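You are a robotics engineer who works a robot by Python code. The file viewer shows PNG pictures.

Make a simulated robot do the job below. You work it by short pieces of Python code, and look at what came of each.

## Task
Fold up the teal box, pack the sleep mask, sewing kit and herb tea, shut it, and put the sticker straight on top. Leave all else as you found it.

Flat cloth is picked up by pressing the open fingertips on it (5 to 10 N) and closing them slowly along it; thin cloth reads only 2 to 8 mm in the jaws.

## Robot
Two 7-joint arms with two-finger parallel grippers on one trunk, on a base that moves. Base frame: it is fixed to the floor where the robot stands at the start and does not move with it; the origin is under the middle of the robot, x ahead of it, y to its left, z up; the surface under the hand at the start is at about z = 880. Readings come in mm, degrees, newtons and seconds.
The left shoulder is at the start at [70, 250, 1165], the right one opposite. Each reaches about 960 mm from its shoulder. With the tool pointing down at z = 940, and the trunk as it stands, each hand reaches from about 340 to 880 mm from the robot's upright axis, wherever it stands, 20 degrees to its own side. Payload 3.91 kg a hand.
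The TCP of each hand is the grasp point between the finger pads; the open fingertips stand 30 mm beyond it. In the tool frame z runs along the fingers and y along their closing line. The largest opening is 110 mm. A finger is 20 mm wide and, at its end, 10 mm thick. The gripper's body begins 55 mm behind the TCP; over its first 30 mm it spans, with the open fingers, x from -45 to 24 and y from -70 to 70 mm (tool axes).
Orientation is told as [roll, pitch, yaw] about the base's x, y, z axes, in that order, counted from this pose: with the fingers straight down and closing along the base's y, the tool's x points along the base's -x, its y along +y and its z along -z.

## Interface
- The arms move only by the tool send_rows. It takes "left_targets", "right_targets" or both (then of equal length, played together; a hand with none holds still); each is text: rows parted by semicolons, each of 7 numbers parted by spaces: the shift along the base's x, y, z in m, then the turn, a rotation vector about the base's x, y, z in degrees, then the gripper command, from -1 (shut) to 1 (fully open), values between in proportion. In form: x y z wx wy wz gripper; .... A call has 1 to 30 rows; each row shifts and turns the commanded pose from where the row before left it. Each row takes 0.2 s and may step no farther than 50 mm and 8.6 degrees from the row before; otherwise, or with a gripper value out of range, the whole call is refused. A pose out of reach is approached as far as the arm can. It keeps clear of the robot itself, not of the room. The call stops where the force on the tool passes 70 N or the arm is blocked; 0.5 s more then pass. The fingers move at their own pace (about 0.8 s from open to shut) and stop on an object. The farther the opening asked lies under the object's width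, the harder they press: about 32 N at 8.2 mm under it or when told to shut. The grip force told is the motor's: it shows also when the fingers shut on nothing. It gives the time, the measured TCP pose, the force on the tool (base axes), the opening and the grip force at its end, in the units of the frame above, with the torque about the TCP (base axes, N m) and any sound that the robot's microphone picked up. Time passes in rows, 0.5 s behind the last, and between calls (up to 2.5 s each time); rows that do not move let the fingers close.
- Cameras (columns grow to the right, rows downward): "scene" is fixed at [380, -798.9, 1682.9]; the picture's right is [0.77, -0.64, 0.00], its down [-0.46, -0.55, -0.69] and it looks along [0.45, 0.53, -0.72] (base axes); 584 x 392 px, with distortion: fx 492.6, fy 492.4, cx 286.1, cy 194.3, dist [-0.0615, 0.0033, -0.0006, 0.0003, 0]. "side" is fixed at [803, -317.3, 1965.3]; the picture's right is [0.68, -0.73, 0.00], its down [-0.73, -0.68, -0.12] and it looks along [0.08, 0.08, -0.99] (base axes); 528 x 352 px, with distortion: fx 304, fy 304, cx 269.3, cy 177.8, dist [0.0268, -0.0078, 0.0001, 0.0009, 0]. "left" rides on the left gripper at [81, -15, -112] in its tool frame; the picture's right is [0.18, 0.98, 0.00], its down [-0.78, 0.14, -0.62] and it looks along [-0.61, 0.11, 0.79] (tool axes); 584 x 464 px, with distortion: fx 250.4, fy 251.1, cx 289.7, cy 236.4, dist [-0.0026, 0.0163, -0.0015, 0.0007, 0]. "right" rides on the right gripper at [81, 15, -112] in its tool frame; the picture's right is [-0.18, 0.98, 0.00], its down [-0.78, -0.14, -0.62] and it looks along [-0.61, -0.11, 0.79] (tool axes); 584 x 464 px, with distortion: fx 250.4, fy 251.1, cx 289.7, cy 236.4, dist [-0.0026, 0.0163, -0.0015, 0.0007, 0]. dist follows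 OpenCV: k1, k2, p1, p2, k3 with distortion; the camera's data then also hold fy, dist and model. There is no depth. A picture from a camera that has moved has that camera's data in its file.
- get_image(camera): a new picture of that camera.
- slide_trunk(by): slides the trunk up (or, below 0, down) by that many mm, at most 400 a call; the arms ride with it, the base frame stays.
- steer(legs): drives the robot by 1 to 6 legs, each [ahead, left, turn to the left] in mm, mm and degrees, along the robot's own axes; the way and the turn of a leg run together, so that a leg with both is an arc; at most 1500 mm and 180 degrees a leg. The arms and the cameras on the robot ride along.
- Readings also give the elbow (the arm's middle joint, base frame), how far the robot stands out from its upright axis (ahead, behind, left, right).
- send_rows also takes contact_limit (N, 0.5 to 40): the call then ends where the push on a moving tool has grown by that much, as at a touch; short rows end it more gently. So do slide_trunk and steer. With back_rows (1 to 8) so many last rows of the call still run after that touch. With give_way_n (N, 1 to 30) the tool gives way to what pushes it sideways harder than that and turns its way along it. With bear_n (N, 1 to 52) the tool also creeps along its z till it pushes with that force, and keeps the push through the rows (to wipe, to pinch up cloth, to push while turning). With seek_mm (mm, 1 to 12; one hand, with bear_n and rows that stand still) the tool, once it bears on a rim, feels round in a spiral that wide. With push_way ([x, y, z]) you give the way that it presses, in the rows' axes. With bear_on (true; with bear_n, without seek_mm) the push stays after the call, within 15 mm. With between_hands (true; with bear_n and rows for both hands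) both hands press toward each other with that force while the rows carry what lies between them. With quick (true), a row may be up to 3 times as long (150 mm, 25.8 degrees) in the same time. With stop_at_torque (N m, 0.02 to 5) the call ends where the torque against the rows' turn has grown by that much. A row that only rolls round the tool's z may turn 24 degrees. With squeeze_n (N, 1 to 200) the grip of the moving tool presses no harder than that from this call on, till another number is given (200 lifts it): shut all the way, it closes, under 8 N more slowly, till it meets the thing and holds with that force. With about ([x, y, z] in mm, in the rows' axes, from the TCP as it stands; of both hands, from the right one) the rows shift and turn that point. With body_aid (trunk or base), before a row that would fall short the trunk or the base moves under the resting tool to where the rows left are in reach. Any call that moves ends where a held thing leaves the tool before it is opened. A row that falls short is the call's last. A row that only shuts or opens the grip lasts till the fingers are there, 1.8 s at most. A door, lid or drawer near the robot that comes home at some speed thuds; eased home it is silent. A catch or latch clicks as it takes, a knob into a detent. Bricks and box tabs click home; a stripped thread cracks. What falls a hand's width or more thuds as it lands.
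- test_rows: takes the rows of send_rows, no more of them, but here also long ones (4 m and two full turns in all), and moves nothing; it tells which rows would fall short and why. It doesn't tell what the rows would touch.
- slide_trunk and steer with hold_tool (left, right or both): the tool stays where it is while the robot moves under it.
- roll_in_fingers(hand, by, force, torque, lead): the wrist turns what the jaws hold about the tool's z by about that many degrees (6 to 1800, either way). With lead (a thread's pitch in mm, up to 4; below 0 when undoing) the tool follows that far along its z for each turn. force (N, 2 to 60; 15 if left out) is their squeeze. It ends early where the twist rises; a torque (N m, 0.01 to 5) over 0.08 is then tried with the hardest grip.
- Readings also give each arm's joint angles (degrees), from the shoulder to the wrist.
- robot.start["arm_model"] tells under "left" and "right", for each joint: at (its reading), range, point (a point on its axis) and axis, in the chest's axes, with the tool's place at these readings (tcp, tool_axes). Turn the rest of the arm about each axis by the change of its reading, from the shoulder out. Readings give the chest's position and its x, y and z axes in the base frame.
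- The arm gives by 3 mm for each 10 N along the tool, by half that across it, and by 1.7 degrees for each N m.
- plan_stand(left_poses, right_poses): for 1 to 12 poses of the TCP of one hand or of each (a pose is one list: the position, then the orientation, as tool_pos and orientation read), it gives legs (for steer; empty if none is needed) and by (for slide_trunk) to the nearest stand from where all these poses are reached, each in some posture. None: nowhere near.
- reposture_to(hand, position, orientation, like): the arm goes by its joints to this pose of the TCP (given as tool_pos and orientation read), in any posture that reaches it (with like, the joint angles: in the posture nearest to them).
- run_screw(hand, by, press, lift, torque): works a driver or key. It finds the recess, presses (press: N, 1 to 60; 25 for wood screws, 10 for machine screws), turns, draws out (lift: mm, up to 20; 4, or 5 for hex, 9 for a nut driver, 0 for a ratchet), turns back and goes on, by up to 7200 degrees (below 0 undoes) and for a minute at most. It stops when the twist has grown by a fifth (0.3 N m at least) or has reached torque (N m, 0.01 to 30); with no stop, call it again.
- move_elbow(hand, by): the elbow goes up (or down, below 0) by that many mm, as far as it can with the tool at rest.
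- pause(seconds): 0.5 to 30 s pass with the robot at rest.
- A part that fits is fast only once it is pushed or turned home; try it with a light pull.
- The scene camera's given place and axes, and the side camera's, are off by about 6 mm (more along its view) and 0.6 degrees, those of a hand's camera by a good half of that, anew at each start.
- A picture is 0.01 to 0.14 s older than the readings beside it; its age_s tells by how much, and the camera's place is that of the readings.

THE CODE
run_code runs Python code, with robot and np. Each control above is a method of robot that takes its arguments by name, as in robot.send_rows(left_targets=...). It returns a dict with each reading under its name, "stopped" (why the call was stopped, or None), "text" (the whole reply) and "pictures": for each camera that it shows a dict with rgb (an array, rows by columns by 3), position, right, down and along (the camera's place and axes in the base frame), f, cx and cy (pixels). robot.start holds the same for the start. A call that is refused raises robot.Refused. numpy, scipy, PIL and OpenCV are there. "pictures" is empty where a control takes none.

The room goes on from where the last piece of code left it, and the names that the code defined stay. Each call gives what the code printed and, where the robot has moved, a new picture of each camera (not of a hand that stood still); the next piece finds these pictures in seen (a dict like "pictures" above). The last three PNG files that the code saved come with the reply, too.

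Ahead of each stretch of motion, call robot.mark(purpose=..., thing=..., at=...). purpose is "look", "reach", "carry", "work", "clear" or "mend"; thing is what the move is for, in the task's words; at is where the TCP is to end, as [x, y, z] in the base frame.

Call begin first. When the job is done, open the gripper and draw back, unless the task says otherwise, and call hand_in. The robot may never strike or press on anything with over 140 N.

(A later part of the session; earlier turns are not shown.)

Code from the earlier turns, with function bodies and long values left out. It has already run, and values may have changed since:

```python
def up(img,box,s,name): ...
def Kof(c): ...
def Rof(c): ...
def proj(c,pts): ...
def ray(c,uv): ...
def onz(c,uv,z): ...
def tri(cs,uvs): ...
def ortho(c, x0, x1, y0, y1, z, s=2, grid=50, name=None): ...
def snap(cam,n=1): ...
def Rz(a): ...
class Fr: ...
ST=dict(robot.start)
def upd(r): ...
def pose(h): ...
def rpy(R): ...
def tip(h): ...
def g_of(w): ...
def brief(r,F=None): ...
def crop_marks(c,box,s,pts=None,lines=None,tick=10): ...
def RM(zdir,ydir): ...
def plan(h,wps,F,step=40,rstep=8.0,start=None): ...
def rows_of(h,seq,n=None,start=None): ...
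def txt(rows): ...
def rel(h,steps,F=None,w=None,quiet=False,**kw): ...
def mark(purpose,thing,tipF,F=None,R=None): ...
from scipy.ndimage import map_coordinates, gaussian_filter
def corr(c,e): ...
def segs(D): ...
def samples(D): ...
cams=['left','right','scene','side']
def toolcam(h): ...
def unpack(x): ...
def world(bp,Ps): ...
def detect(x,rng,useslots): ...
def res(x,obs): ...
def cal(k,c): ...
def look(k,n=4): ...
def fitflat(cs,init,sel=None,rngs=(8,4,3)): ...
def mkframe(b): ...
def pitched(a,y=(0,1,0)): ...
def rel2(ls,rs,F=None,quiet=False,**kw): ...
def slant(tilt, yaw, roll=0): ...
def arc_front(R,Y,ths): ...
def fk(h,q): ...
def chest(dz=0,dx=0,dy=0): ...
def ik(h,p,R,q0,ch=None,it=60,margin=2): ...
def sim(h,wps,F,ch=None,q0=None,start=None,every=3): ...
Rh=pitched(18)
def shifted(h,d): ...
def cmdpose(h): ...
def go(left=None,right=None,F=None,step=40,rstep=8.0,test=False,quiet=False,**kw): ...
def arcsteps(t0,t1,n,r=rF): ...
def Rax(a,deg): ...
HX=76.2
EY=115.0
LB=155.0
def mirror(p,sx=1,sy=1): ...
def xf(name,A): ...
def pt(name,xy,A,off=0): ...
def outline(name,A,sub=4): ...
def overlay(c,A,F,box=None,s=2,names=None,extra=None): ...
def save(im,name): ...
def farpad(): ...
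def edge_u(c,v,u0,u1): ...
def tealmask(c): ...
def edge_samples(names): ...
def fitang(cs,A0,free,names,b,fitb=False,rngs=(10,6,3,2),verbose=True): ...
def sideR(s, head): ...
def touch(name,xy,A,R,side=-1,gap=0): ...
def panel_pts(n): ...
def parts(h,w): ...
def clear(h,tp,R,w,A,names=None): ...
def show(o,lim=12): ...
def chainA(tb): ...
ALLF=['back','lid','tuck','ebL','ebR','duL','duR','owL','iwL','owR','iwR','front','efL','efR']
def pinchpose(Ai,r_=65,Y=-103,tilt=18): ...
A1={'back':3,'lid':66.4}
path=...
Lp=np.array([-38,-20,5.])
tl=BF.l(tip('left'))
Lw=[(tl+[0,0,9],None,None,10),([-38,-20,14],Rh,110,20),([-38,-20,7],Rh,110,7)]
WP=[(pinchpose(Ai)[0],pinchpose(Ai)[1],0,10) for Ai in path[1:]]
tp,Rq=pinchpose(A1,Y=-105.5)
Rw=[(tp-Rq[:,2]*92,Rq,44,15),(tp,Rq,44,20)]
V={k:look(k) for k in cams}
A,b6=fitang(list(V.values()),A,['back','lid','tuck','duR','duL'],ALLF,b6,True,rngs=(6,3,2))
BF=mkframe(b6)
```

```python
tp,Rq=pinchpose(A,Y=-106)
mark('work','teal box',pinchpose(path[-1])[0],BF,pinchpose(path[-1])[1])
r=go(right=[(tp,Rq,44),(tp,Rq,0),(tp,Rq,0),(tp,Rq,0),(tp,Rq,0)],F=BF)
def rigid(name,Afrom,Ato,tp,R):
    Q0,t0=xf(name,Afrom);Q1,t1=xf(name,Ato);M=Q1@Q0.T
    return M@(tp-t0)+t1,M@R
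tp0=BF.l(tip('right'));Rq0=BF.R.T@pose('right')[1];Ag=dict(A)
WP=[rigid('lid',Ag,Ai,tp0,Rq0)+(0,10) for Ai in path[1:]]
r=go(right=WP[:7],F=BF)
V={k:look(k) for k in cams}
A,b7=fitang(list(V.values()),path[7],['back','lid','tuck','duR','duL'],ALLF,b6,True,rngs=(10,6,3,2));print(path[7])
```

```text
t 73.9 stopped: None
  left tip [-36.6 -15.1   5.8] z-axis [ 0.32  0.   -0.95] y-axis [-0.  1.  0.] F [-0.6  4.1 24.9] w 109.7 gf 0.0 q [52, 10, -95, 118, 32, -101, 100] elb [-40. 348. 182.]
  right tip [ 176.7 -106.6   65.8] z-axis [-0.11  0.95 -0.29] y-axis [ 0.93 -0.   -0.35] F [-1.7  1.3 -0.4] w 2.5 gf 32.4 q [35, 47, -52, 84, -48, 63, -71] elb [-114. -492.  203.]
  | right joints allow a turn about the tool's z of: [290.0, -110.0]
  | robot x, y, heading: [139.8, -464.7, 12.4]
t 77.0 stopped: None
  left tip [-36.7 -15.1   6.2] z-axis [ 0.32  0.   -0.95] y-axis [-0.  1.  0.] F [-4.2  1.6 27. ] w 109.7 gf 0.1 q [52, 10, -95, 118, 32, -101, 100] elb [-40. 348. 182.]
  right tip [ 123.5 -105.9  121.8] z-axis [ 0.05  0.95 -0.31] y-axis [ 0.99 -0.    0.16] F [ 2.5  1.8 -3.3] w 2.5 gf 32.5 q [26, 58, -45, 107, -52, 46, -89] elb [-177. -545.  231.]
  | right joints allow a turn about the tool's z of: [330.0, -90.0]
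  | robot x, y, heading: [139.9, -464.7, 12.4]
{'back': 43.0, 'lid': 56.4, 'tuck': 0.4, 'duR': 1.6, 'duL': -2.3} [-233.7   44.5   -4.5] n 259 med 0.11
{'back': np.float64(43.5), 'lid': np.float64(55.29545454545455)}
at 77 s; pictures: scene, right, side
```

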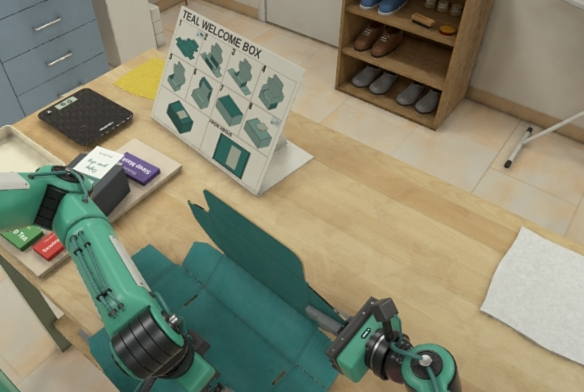

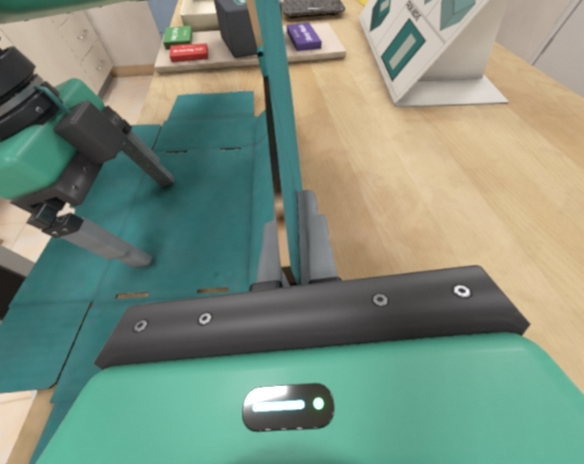

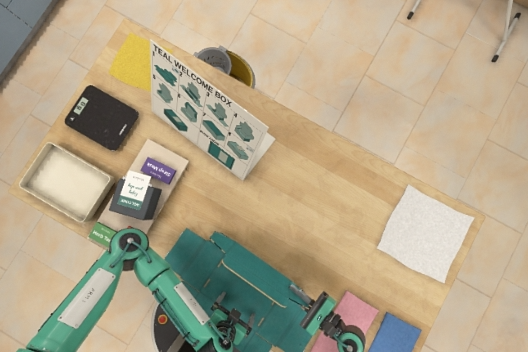

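```python
def zpath(b0,b1,n):
    bk=np.linspace(b0,b1,n+1)[1:];ab=np.interp(bk,[43,84,130,165],[99,104,101,95])
    return [{'back':x_,'lid':y_-x_} for x_,y_ in zip(bk,ab)]
BF=mkframe(b7)
tp0=BF.l(tip('right'));Rq0=BF.R.T@pose('right')[1];Ag=dict(A)
full=zpath(43,165,20)
for Ai in full[5::3]+full[-1:]:
    print({k:round(v) for k,v in Ai.items()},show(clear('left',BF.l(tip('left')),Rh,110,Ai,['lid','tuck','duL','duR','back']),40))
go(right=[rigid('lid',Ag,Ai,tp0,Rq0)+(0,10) for Ai in full],F=BF,test=True)
pa=zpath(43,100,9)
r=go(right=[rigid('lid',Ag,Ai,tp0,Rq0)+(0,10) for Ai in pa],F=BF);print('M',np.array(r['right_moment'])@BF.R)
V={k:look(k) for k in cams}
A,b7=fitang(list(V.values()),pa[-1],['back','lid','tuck','duR','duL'],ALLF,b7,True,rngs=(10,6,3,2));print(pa[-1])
```

```text
{'back': 80, 'lid': 24}  zmin body 80
{'back': 98, 'lid': 5}  zmin body 80
{'back': 116, 'lid': -14}  zmin body 80
{'back': 134, 'lid': -34} body:34(lid) body2:23(lid) wrist:31(lid) zmin body 80
{'back': 153, 'lid': -56} body:19(lid) body2:10(lid) wrist:21(lid) zmin body 80
{'back': 165, 'lid': -70} body:14(lid) body2:7(lid) wrist:18(tuck) f+:31(lid) f+up:35(lid) f-:31(lid) f-up:35(lid) zmin body 80
20 rows: every row is in reach
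t 79.3 stopped: None
  left tip [-37.6 -15.5   5.8] z-axis [ 0.32 -0.   -0.95] y-axis [ 0.  1. -0.] F [-1.5  1.7 25.7] w 109.7 gf 0.0 q [52, 10, -95, 118, 32, -101, 100] elb [-41. 348. 182.]
  right tip [  48.6 -105.5  143.1] z-axis [ 0.07  0.95 -0.3 ] y-axis [ 0.97 -0.    0.23] F [ 3.5  1.8 -2.3] w 2.5 gf 32.3 q [16, 66, -42, 121, -52, 37, -92] elb [-225. -580.  262.]
  | right joints allow a turn about the tool's z of: [330.0, -90.0]
  | robot x, y, heading: [139.9, -464.7, 12.4]
M [ 0.18740472 -0.3807617  -0.08      ]
{'back': 98.9, 'lid': 5.3, 'tuck': -0.4, 'duR': -1.2, 'duL': -3.2} [-233.6   45.1   -4.5] n 232 med 0.17
{'back': np.float64(100.0), 'lid': np.float64(2.9565217391304373)}
at 79 s; pictures: scene, right, side
```

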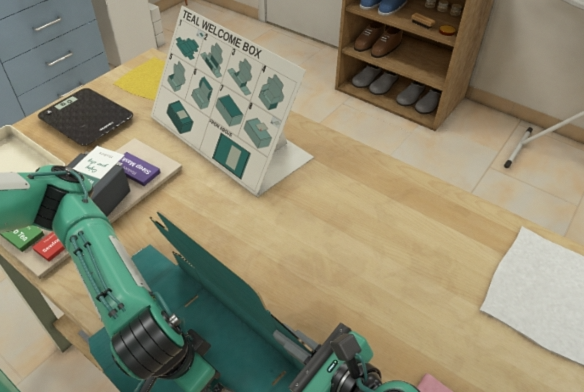

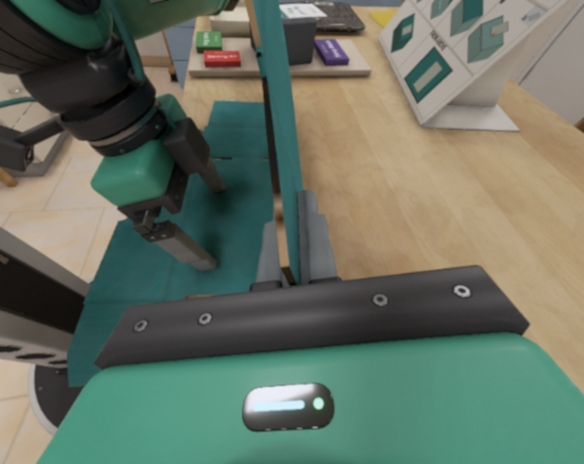

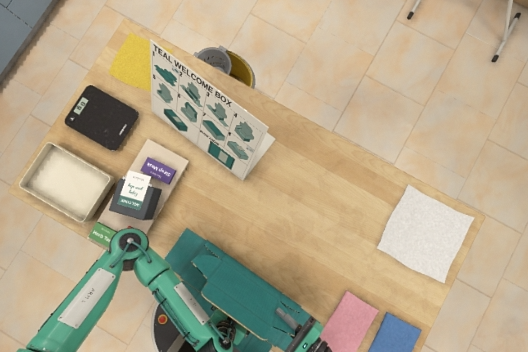

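```python
def zstep(b0,b1,n):
    pa=zpath(b0,b1,n)
    r=go(right=[rigid('lid',Ag,Ai,tp0,Rq0)+(0,10) for Ai in pa],F=BF);print('M',(np.array(r['right_moment'])@BF.R).round(2))
    return pa[-1],r
Ae,r=zstep(100,132,6)
if np.linalg.norm(r['right_wrist_force'])<10 and np.linalg.norm(r['right_moment'])<0.7:
    Ae,r=zstep(132,160,6)
V={k:look(k) for k in cams}
A,b8=fitang(list(V.values()),Ae,['back','lid','tuck','duR','duL'],ALLF,b7,True,rngs=(10,6,3,2));print(Ae)
save(overlay(V['side'],A,mkframe(b8),(140,200,380,352),5),'a.png')
```

```text
t 81.0 stopped: None
  left tip [-37.8 -15.5   5.8] z-axis [ 0.32 -0.   -0.95] y-axis [0. 1. 0.] F [-2.3  2.4 25.9] w 109.7 gf 0.0 q [52, 10, -95, 118, 33, -101, 100] elb [-41. 348. 182.]
  right tip [  12.4 -105.1  125.4] z-axis [ 0.06  0.95 -0.3 ] y-axis [ 0.98 -0.01  0.18] F [2.9 1.8 0.6] w 2.5 gf 32.0 q [11, 68, -42, 124, -51, 34, -94] elb [-243. -585.  270.]
  | right joints allow a turn about the tool's z of: [330.0, -90.0]
  | robot x, y, heading: [139.8, -464.7, 12.4]
M [-0.39 -0.41 -0.2 ]
t 82.6 stopped: None
  left tip [-37.9 -15.5   5.8] z-axis [ 0.32 -0.   -0.95] y-axis [ 0.  1. -0.] F [-2.5  3.4 29.5] w 109.7 gf 0.1 q [52, 10, -95, 118, 32, -101, 100] elb [-41. 348. 182.]
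  right tip [  -5.7 -106.2  104.1] z-axis [ 0.04  0.95 -0.3 ] y-axis [ 0.99 -0.01  0.12] F [ 3.1  1.8 23.9] w 3.2 gf 32.4 q [8, 68, -43, 123, -50, 35, -95] elb [-249. -583.  267.]
  | right joints allow a turn about the tool's z of: [330.0, -90.0]
  | robot x, y, heading: [139.8, -464.7, 12.4]
M [ 0.13 -0.68 -0.21]
{'back': 155.4, 'lid': -58.6, 'tuck': -3.6, 'duR': -2.2, 'duL': -3.1} [-235.    44.6   -4.7] n 188 med 0.21
{'back': np.float64(160.0), 'lid': np.float64(-64.14285714285714)}
at 83 s; pictures: scene, right, side, a.png
```

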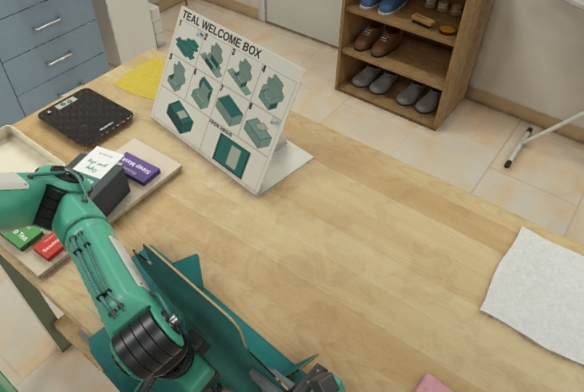

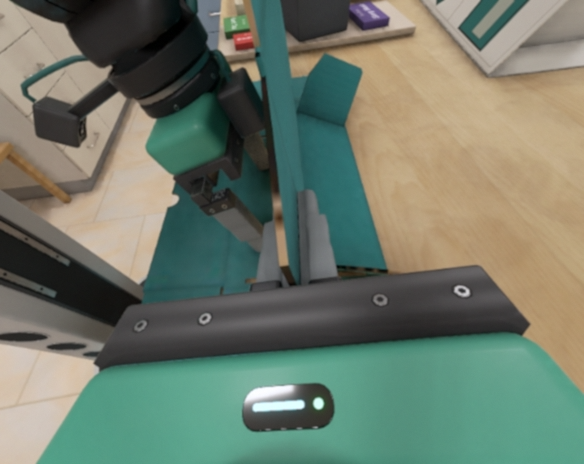

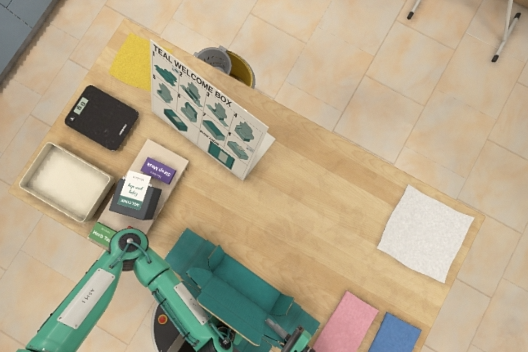

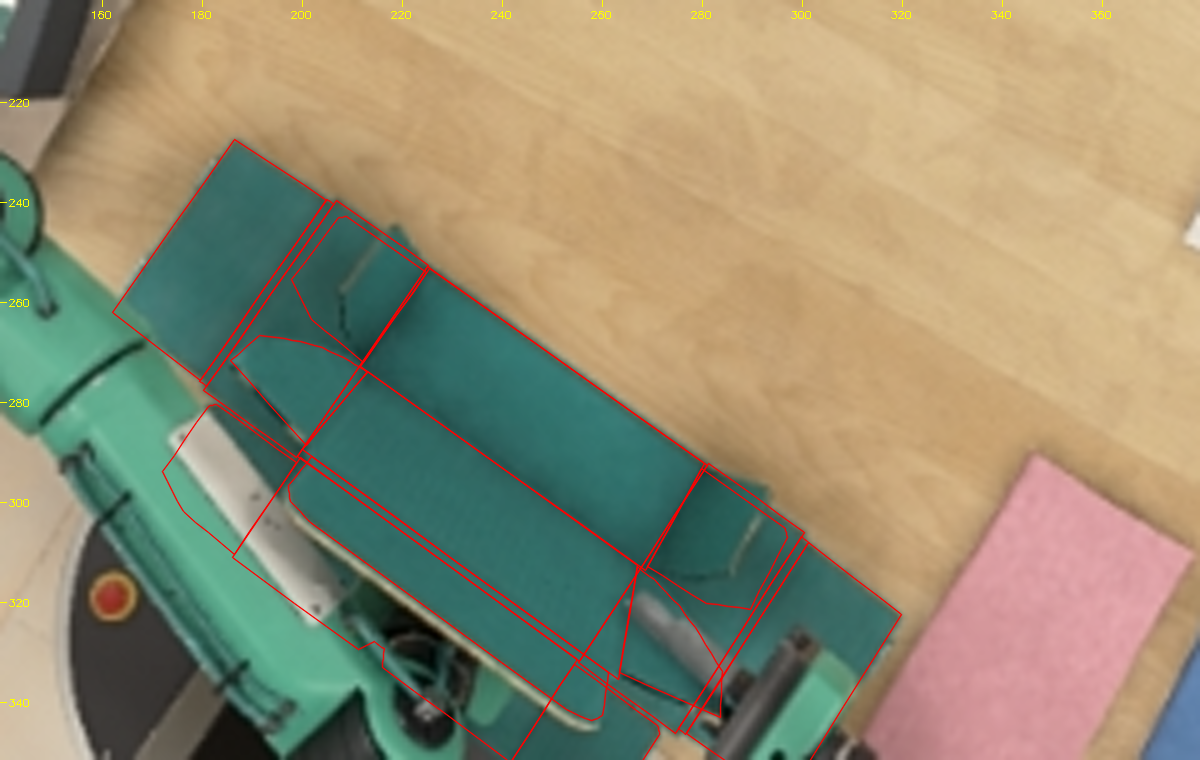

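```python
pa=[{'back':x_,'lid':y_-x_} for x_,y_ in zip(np.linspace(152,88,9),np.linspace(96,84,9))]
WP=[rigid('lid',Ag,Ai,tp0,Rq0)+(0,12) for Ai in pa]
r=go(right=WP+[WP[-1][:2]+(0,)]*4,F=BF);print('M',(np.array(r['right_moment'])@BF.R).round(2))
mark('clear','teal box',WP[-1][0],BF,WP[-1][1])
r=go(right=[WP[-1][:2]+(w_,) for w_ in(20,40,60,80,100,110,110)],F=BF)
V={k:look(k) for k in cams}
A,b8=fitang(list(V.values()),{'back':80,'lid':-10,'ebR':-15,'ebL':-15},['back','lid','tuck','duR','duL','ebR','ebL'],ALLF,b8,True,rngs=(20,12,6,3,2))
save(overlay(V['scene'],A,mkframe(b8),(60,160,400,392),4),'a.png')
save(overlay(V['right'],A,mkframe(b8),(0,0,584,464),2),'b.png')
```

```text
t 87.5 stopped: None
  left tip [-38.  -15.6   5.7] z-axis [ 0.32 -0.   -0.95] y-axis [ 0.  1. -0.] F [-2.9  3.4 26.2] w 109.7 gf 0.0 q [52, 10, -95, 118, 33, -101, 100] elb [-41. 348. 182.]
  right tip [  83.7 -107.4  144.7] z-axis [-0.05  0.95 -0.3 ] y-axis [ 0.99  0.   -0.14] F [1.4 0.7 3.5] w 2.4 gf 31.9 q [27, 61, -47, 111, -49, 49, -72] elb [-179. -560.  251.]
  | right joints allow a turn about the tool's z of: [300.0, -110.0]
  | robot x, y, heading: [139.9, -464.7, 12.4]
M [ 0.18 -0.08 -0.02]
t 89.8 stopped: None
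  left tip [-37.9 -15.6   5.7] z-axis [ 0.32 -0.   -0.95] y-axis [ 0.  1. -0.] F [-3.   4.4 26.7] w 109.7 gf 0.1 q [52, 10, -95, 118, 33, -101, 100] elb [-41. 348. 182.]
  right tip [  86.5 -107.   146.6] z-axis [-0.03  0.95 -0.31] y-axis [ 0.99 -0.   -0.1 ] F [-0.5 -0.  -0.2] w 110.2 gf 0.2 q [28, 62, -47, 112, -50, 48, -73] elb [-181. -558.  255.]
  | right joints allow a turn about the tool's z of: [300.0, -110.0]
  | robot x, y, heading: [139.8, -464.7, 12.4]
{'back': 82.4, 'lid': -8.2, 'tuck': 5.5, 'duR': 7.8, 'duL': -0.8, 'ebR': -4.6, 'ebL': -3.5} [-233.5   43.7   -4.5] n 230 med 0.21
at 90 s; pictures: scene, right, side, a.png, b.png
```

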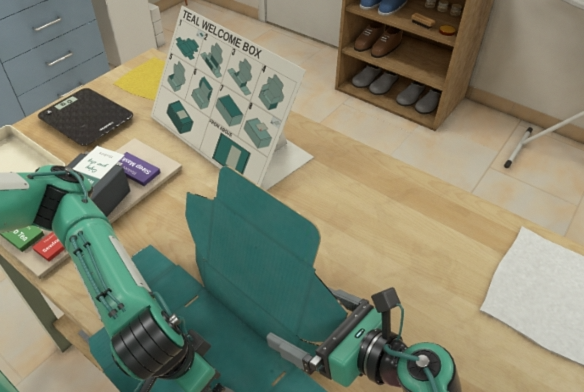

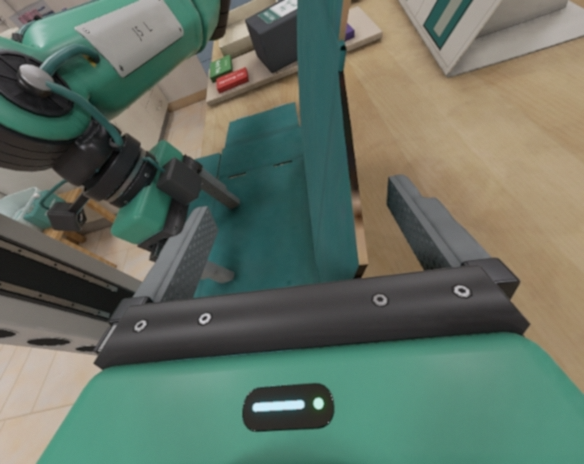

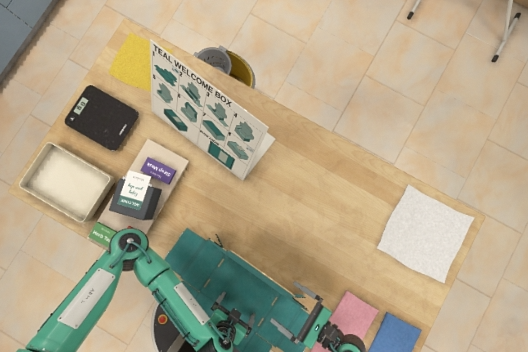

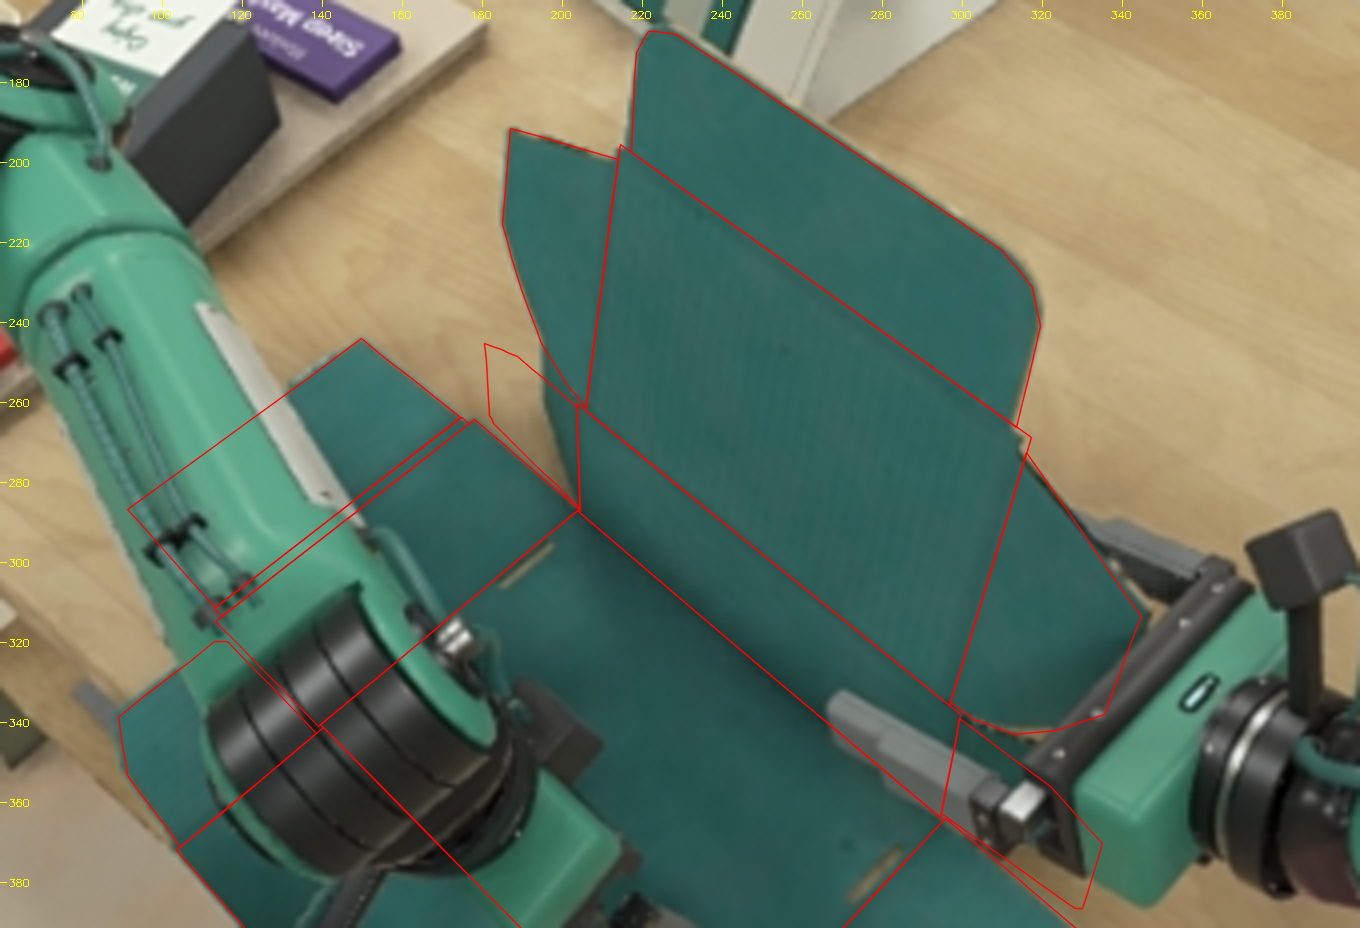

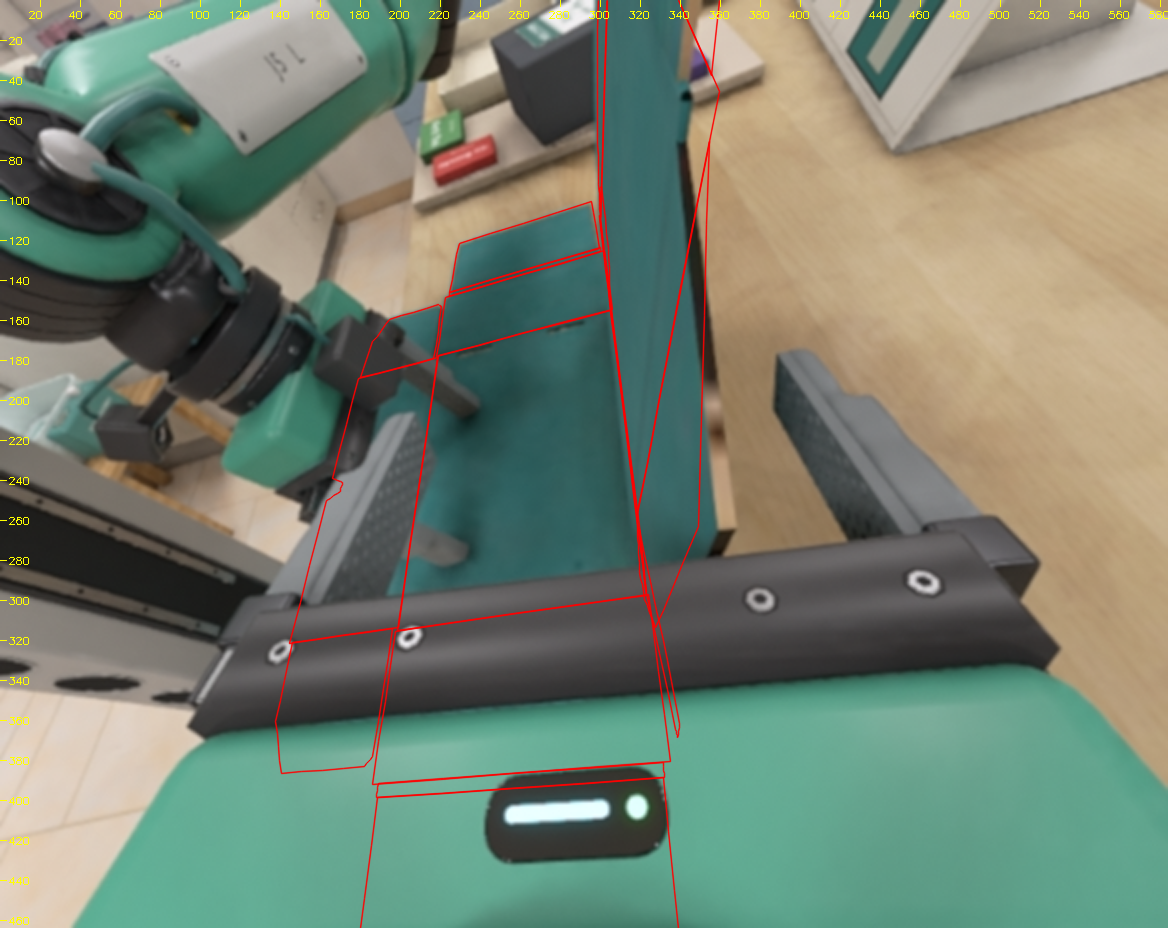

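```python
A,b8=fitang([V['scene'],V['side'],V['left']],{'back':84,'lid':-8,'ebR':-38,'ebL':-38},['back','lid','tuck','ebR','ebL'],ALLF,b8,True,rngs=(8,5,3,2))
BF=mkframe(b8)
save(overlay(V['side'],A,BF,(140,200,380,352),5),'a.png')
save(overlay(V['left'],A,BF,(0,0,584,464),2),'b.png')
save(crop_marks(V['side'],(160,200,340,352),7),'c.png')
```

```text
{'back': 70.8, 'lid': 11.3, 'tuck': -6.2, 'ebR': -2.5, 'ebL': -27.9} [-233.5   44.7   -4.5] n 230 med 0.15
at 90 s; pictures: a.png, b.png, c.png
```

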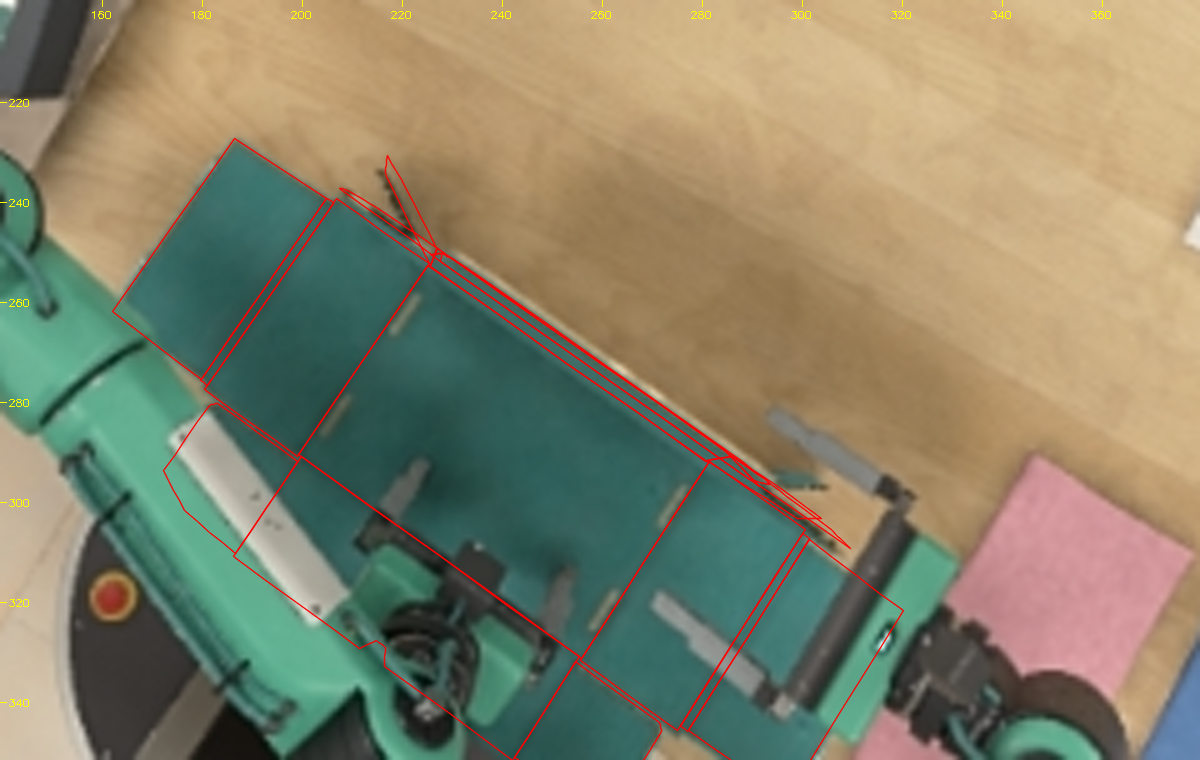

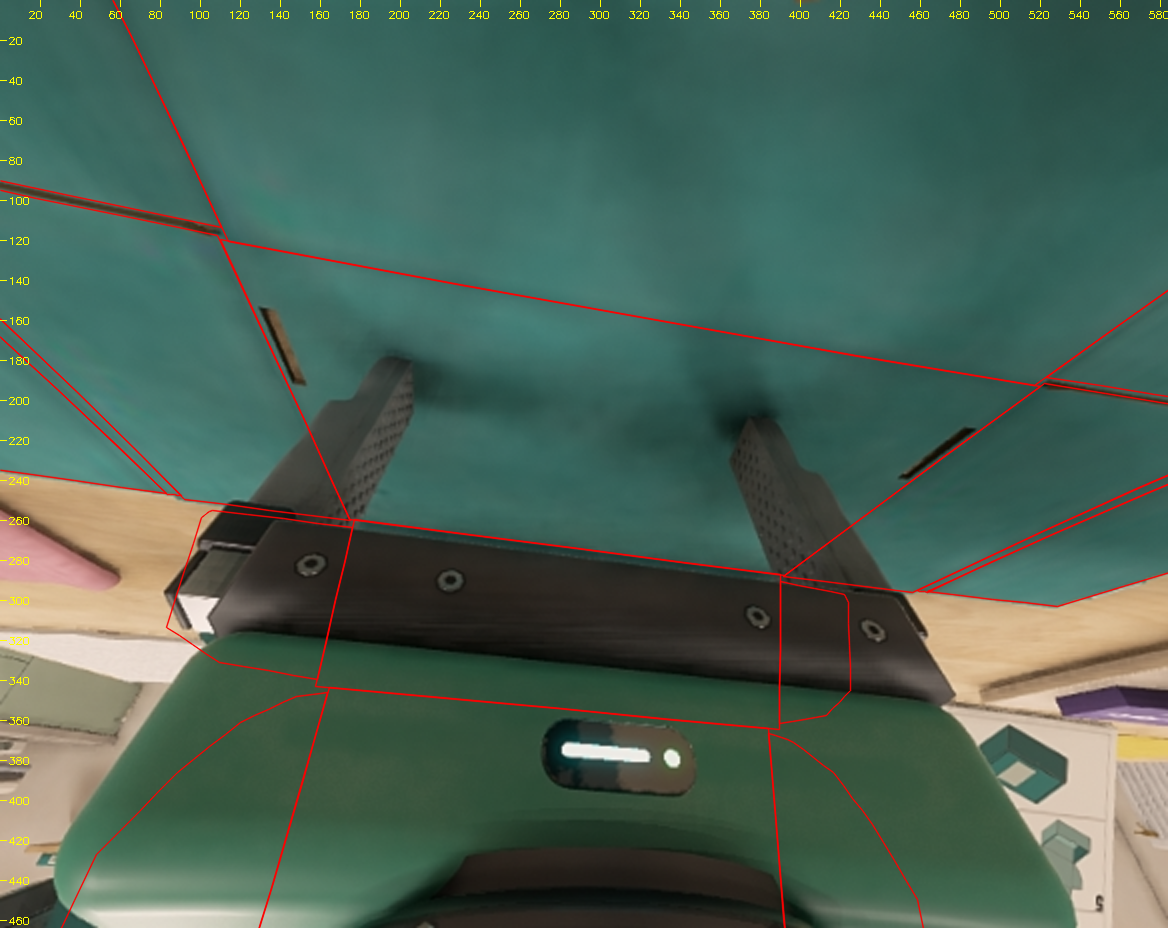

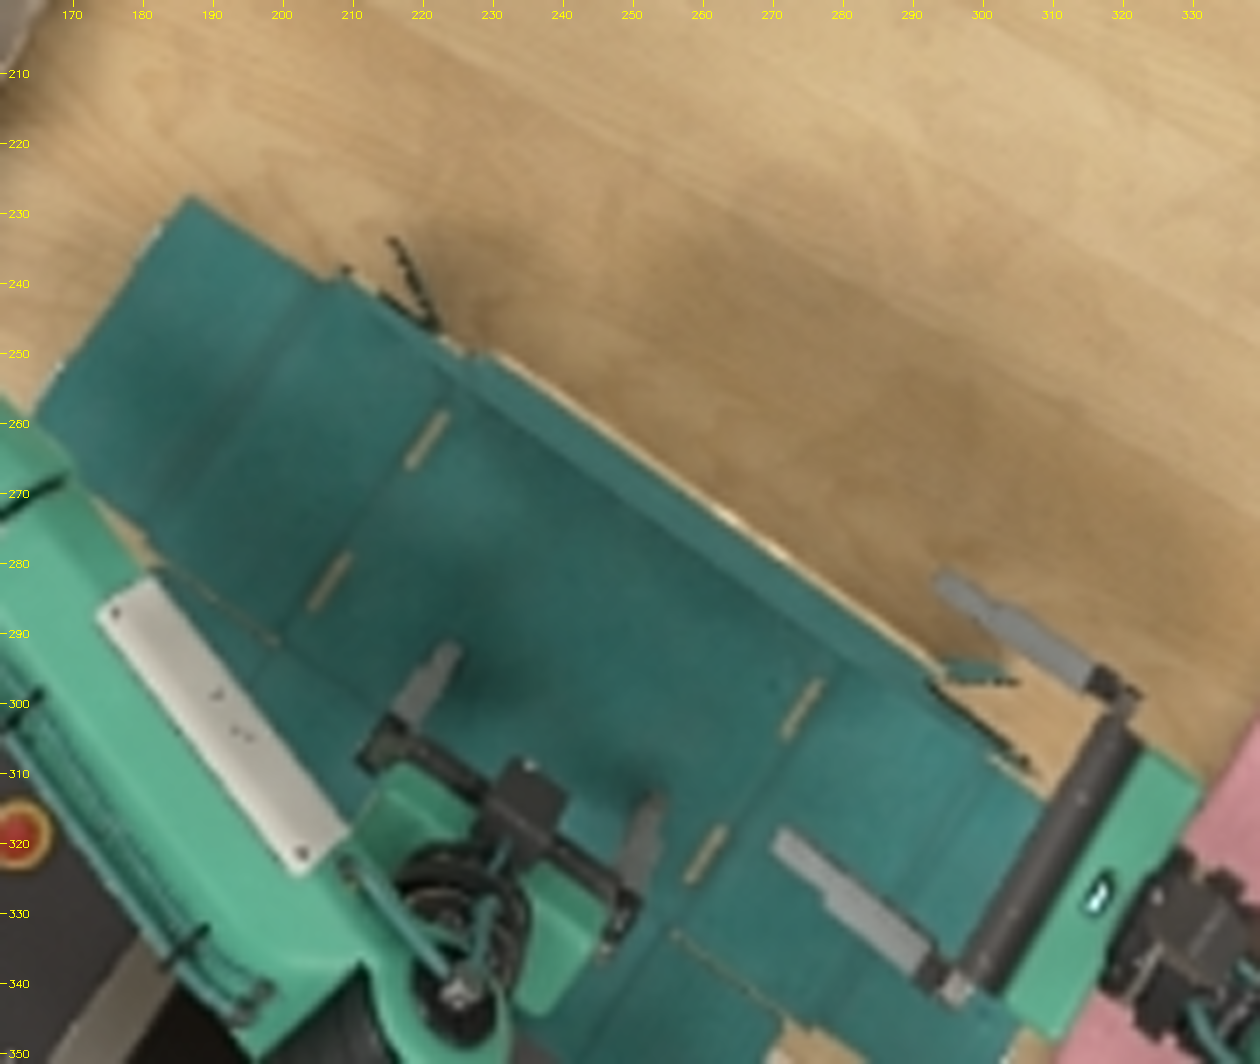

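```python
def enh(c,lo=None):
    d=dict(c);g=c['rgb'].astype(np.float32);bl=gaussian_filter(g,(6,6,0))
    d['rgb']=np.clip(bl+(g-bl)*4+20,0,255).astype(np.uint8);return d
Vs=look('scene',12)
ims=[]
for Ai in({'back':71,'lid':11.3,'tuck':-6,'ebL':-28,'ebR':-28},{'back':82.4,'lid':-8.2,'tuck':5.5,'ebL':-33,'ebR':-33}):
    ims.append(crop_marks(enh(Vs),(170,155,360,392),3.7,pts=BF.w(np.concatenate([outline(n,Ai,2) for n in['back','lid','tuck','duL','duR','ebL']])),tick=20))
save(np.hstack(ims),'a.png')
ims=[]
for Ai in({'back':71,'lid':11.3,'tuck':-6,'ebL':-28,'ebR':-28},{'back':82.4,'lid':-8.2,'tuck':0,'ebL':-33,'ebR':-33}):
    ims.append(overlay(V['right'],Ai,BF,(240,0,420,300),3.5,names=['back','lid','duR','duL','tuck']))
save(np.hstack(ims),'b.png')
```

```text
at 90 s; pictures: a.png, b.png
```

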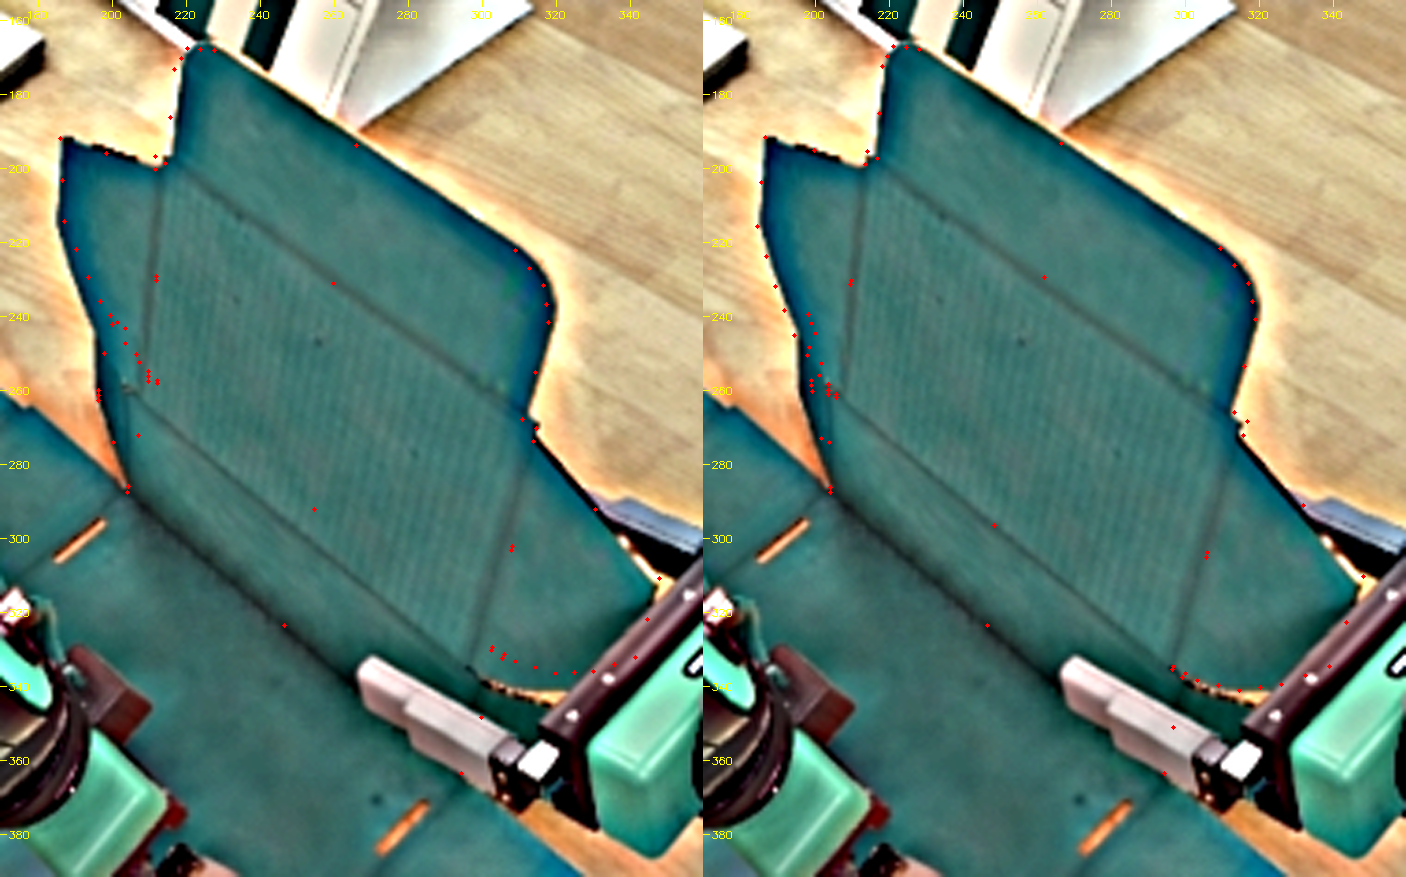

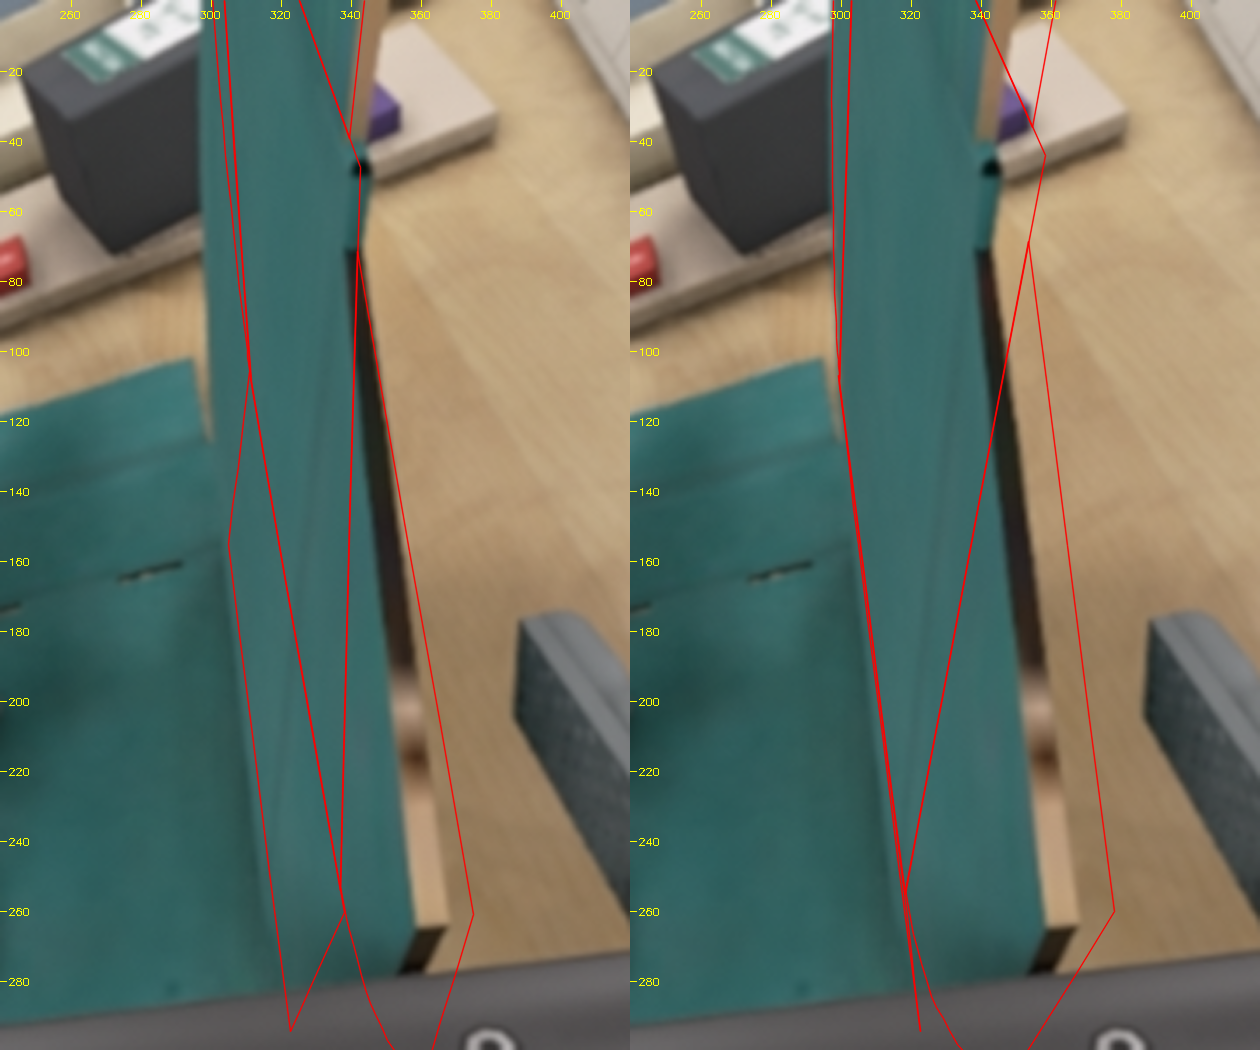

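```python
A={'back':82.5,'lid':-5,'tuck':0,'ebL':-33,'ebR':-33};b8=np.array([-233.5,44.4,-4.5]);BF=mkframe(b8)
def handpts(h,tp,R,w):
    out=[]
    for k,(lo,hi) in parts(h,w).items():
        g=np.array([[x,y,z] for x in np.linspace(lo[0],hi[0],5) for y in np.linspace(lo[1],hi[1],5) for z in np.linspace(lo[2],hi[2],4)])
        if k=='wrist': g=g[np.hypot(g[:,0],g[:,1])<=66]
        out.append(g@R.T+tp)
    return np.concatenate(out)
def handgap(h,tp,R,w,F=None):
    F=F or BF;o='left' if h=='right' else 'right'
    q=(handpts(o,F.l(tip(o)),F.R.T@pose(o)[1],ST[o+'_width'])-tp)@R
    return round(min(np.linalg.norm(np.maximum(np.maximum(np.array(lo)-q,q-np.array(hi)),0),axis=1).min() for lo,hi in parts(h,w).values()))
tr=BF.l(tip('right'));Rr_=BF.R.T@pose('right')[1]
es=np.arange(-33,151,13.07)
WE=[]
for e_ in es:
    R_=sideR(np.interp(e_,[-33,60,150],[55,50,42]),np.interp(e_,[-33,30,90,150],[105,92,75,50]))
    Ai=dict(A,ebR=e_,back=np.interp(e_,[-33,20,90,150],[83,90,87,80]))
    t_=touch('ebR',[HX+24,-(EY+52)],Ai,R_);t_[2]=max(t_[2],24)
    WE.append((t_,R_,0,12))
    print(round(e_),t_.round(),show(clear('right',t_,R_,0,Ai),10),'| hand gap',handgap('right',t_,R_,0))
W0=[(tr-Rr_[:,2]*88,None,110,30),([140,-200,110],sideR(62,100),0,25),(WE[0][0]+[16,0,22],WE[0][1],0,25)]
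go(right=W0+WE,F=BF,test=True)
```

```text
-33 [ 117. -152.   24.] f+:2(ebR) f+up:1(ebR) f-:-5(ebR) f-up:-2(ebR) zmin body 36 | hand gap 153
-20 [ 106. -160.   24.] f+:6(ebR) f+up:5(ebR) f-:-3(ebR) f-up:-4(ebR) zmin body 37 | hand gap 147
-7 [  96. -165.   24.] f-:1(ebR) f-up:-2(ebR) zmin body 38 | hand gap 141
6 [  84. -168.   25.] f-:2(ebR) f-up:0(ebR) zmin body 40 | hand gap 133
19 [  71. -168.   25.] f-:2(ebR) f-up:4(ebR) zmin body 42 | hand gap 124
32 [  59. -166.   25.] f-:2(ebR) f-up:8(ebR) zmin body 43 | hand gap 113
45 [  49. -161.   26.] f+:9(ebR) f-:3(ebR) zmin body 45 | hand gap 101
58 [  39. -153.   26.] f+:8(ebR) f-:2(ebR) zmin body 46 | hand gap 89
72 [  31. -142.   27.] f+:7(ebR) f-:3(ebR) zmin body 49 | hand gap 76
85 [  27. -130.   28.] f+:5(ebR) f-:3(ebR) zmin body 51 | hand gap 65
98 [  25. -117.   29.] f+:4(ebR) f-:2(ebR) zmin body 54 | hand gap 57
111 [  27. -104.   30.] f+:3(ebR) f-:2(ebR) zmin body 57 | hand gap 36
124 [ 32. -93.  31.] f+:2(ebR) f-:3(ebR) zmin body 60 | hand gap 17
137 [ 38. -83.  31.] f+:2(ebR) f-:4(ebR) zmin body 62 | hand gap 3
150 [ 46. -75.  31.] f+:2(ebR) f-:5(ebR) zmin body 64 | hand gap 0
38 rows: every row is in reach
at 90 s; pictures: scene, side
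```

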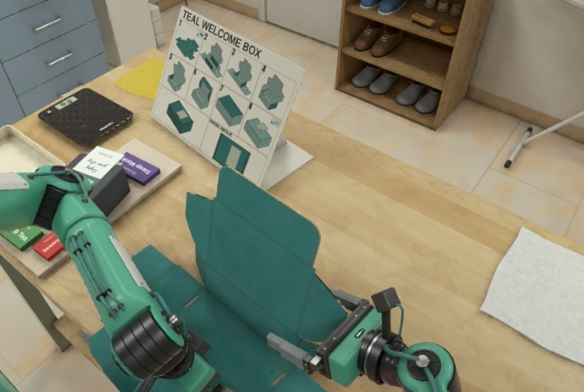

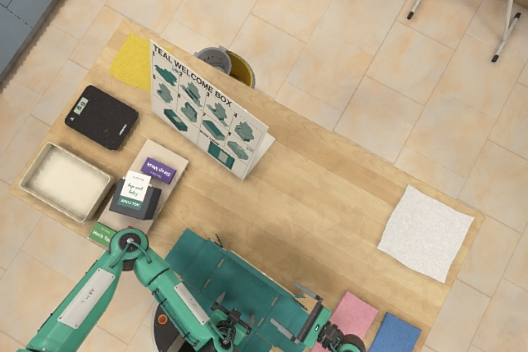

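```python
def check(h,wps,A,F=None,lim=8,names=None,w0=None):
    F=F or BF;w=ST[h+'_width'] if w0 is None else w0
    for i,(p,R,g) in enumerate(plan(h,wps,F)):
        Rl=F.R.T@R;t_=F.l(p+30*R[:,2]);wt=(g+1)*55;w=w+np.clip(wt-w,-27,27)
        o=clear(h,t_,Rl,w,A,names)
        if min(v[0] for v in o.values())<lim or min(v[2] for v in o.values())<6: print(i,t_.round(),round(w),show(o,lim),'zf',min(v[2] for v in o.values()))
W0=[(tr-Rr_[:,2]*88,None,110,30),([150,-200,115],sideR(62,102),0,25),(WE[0][0]+[24,-4,26],WE[0][1],0,25),(WE[0][0]+[16,0,2],WE[0][1],0,15)]
check('right',W0,A)
tl=BF.l(tip('left'))
Lw=[(tl+[0,0,10],None,None,10),([20,55,16],Rh,70,20),([20,55,8],Rh,70,8)]
check('left',Lw,A,names=['back','lid','tuck','duL','ebL'],lim=20)
mark('reach','teal box',W0[-1][0],BF,W0[-1][1])
r=go(left=Lw,right=W0,F=BF,quiet=True)
r=rel('left',[(0,0,-2),(0,0,-2),(0,0,-1),(0,0,0),(0,0,0)],BF,bear_n=18,bear_on=True)
V={k:look(k) for k in cams}
A2,b9=fitang(list(V.values()),A,['ebR','ebL'],ALLF,b8,True,rngs=(6,3,2))
save(overlay(V['right'],A,mkframe(b9),(0,0,584,464),2),'b.png')
```

```text
11 [ 137. -154.   38.] 0 f-up:5(ebR) zmin body 50 zf 30
12 [ 133. -152.   26.] 0 f-:6(ebR) f-up:0(ebR) zmin body 38 zf 18
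6 [20. 55.  8.] 70  zmin body 81 zf 5
t 94.4 stopped: None
  left tip [20.8 55.6  6. ] z-axis [ 0.31  0.   -0.95] y-axis [-0.01  1.   -0.  ] F [-1.7  2.9 15.9] w 69.8 gf 0.0 q [55, 22, -92, 119, 36, -94, 92] elb [-49. 428. 209.]
  right tip [ 131.9 -150.5   25.2] z-axis [-0.22  0.79 -0.57] y-axis [ 0.97  0.26 -0.01] F [-0.7  0.  -0.2] w 0.2 gf 21.8 q [35, 52, -53, 91, -65, 69, -86] elb [-132. -518.  221.]
  | left joints allow a turn about the tool's z of: [310.0, -150.0]
  | robot x, y, heading: [139.8, -464.7, 12.4]
{'ebR': -26.8, 'ebL': -26.8} [-234.6   44.2   -5.1] n 154 med 0.2
at 94 s; pictures: scene, right, left, side, b.png
```

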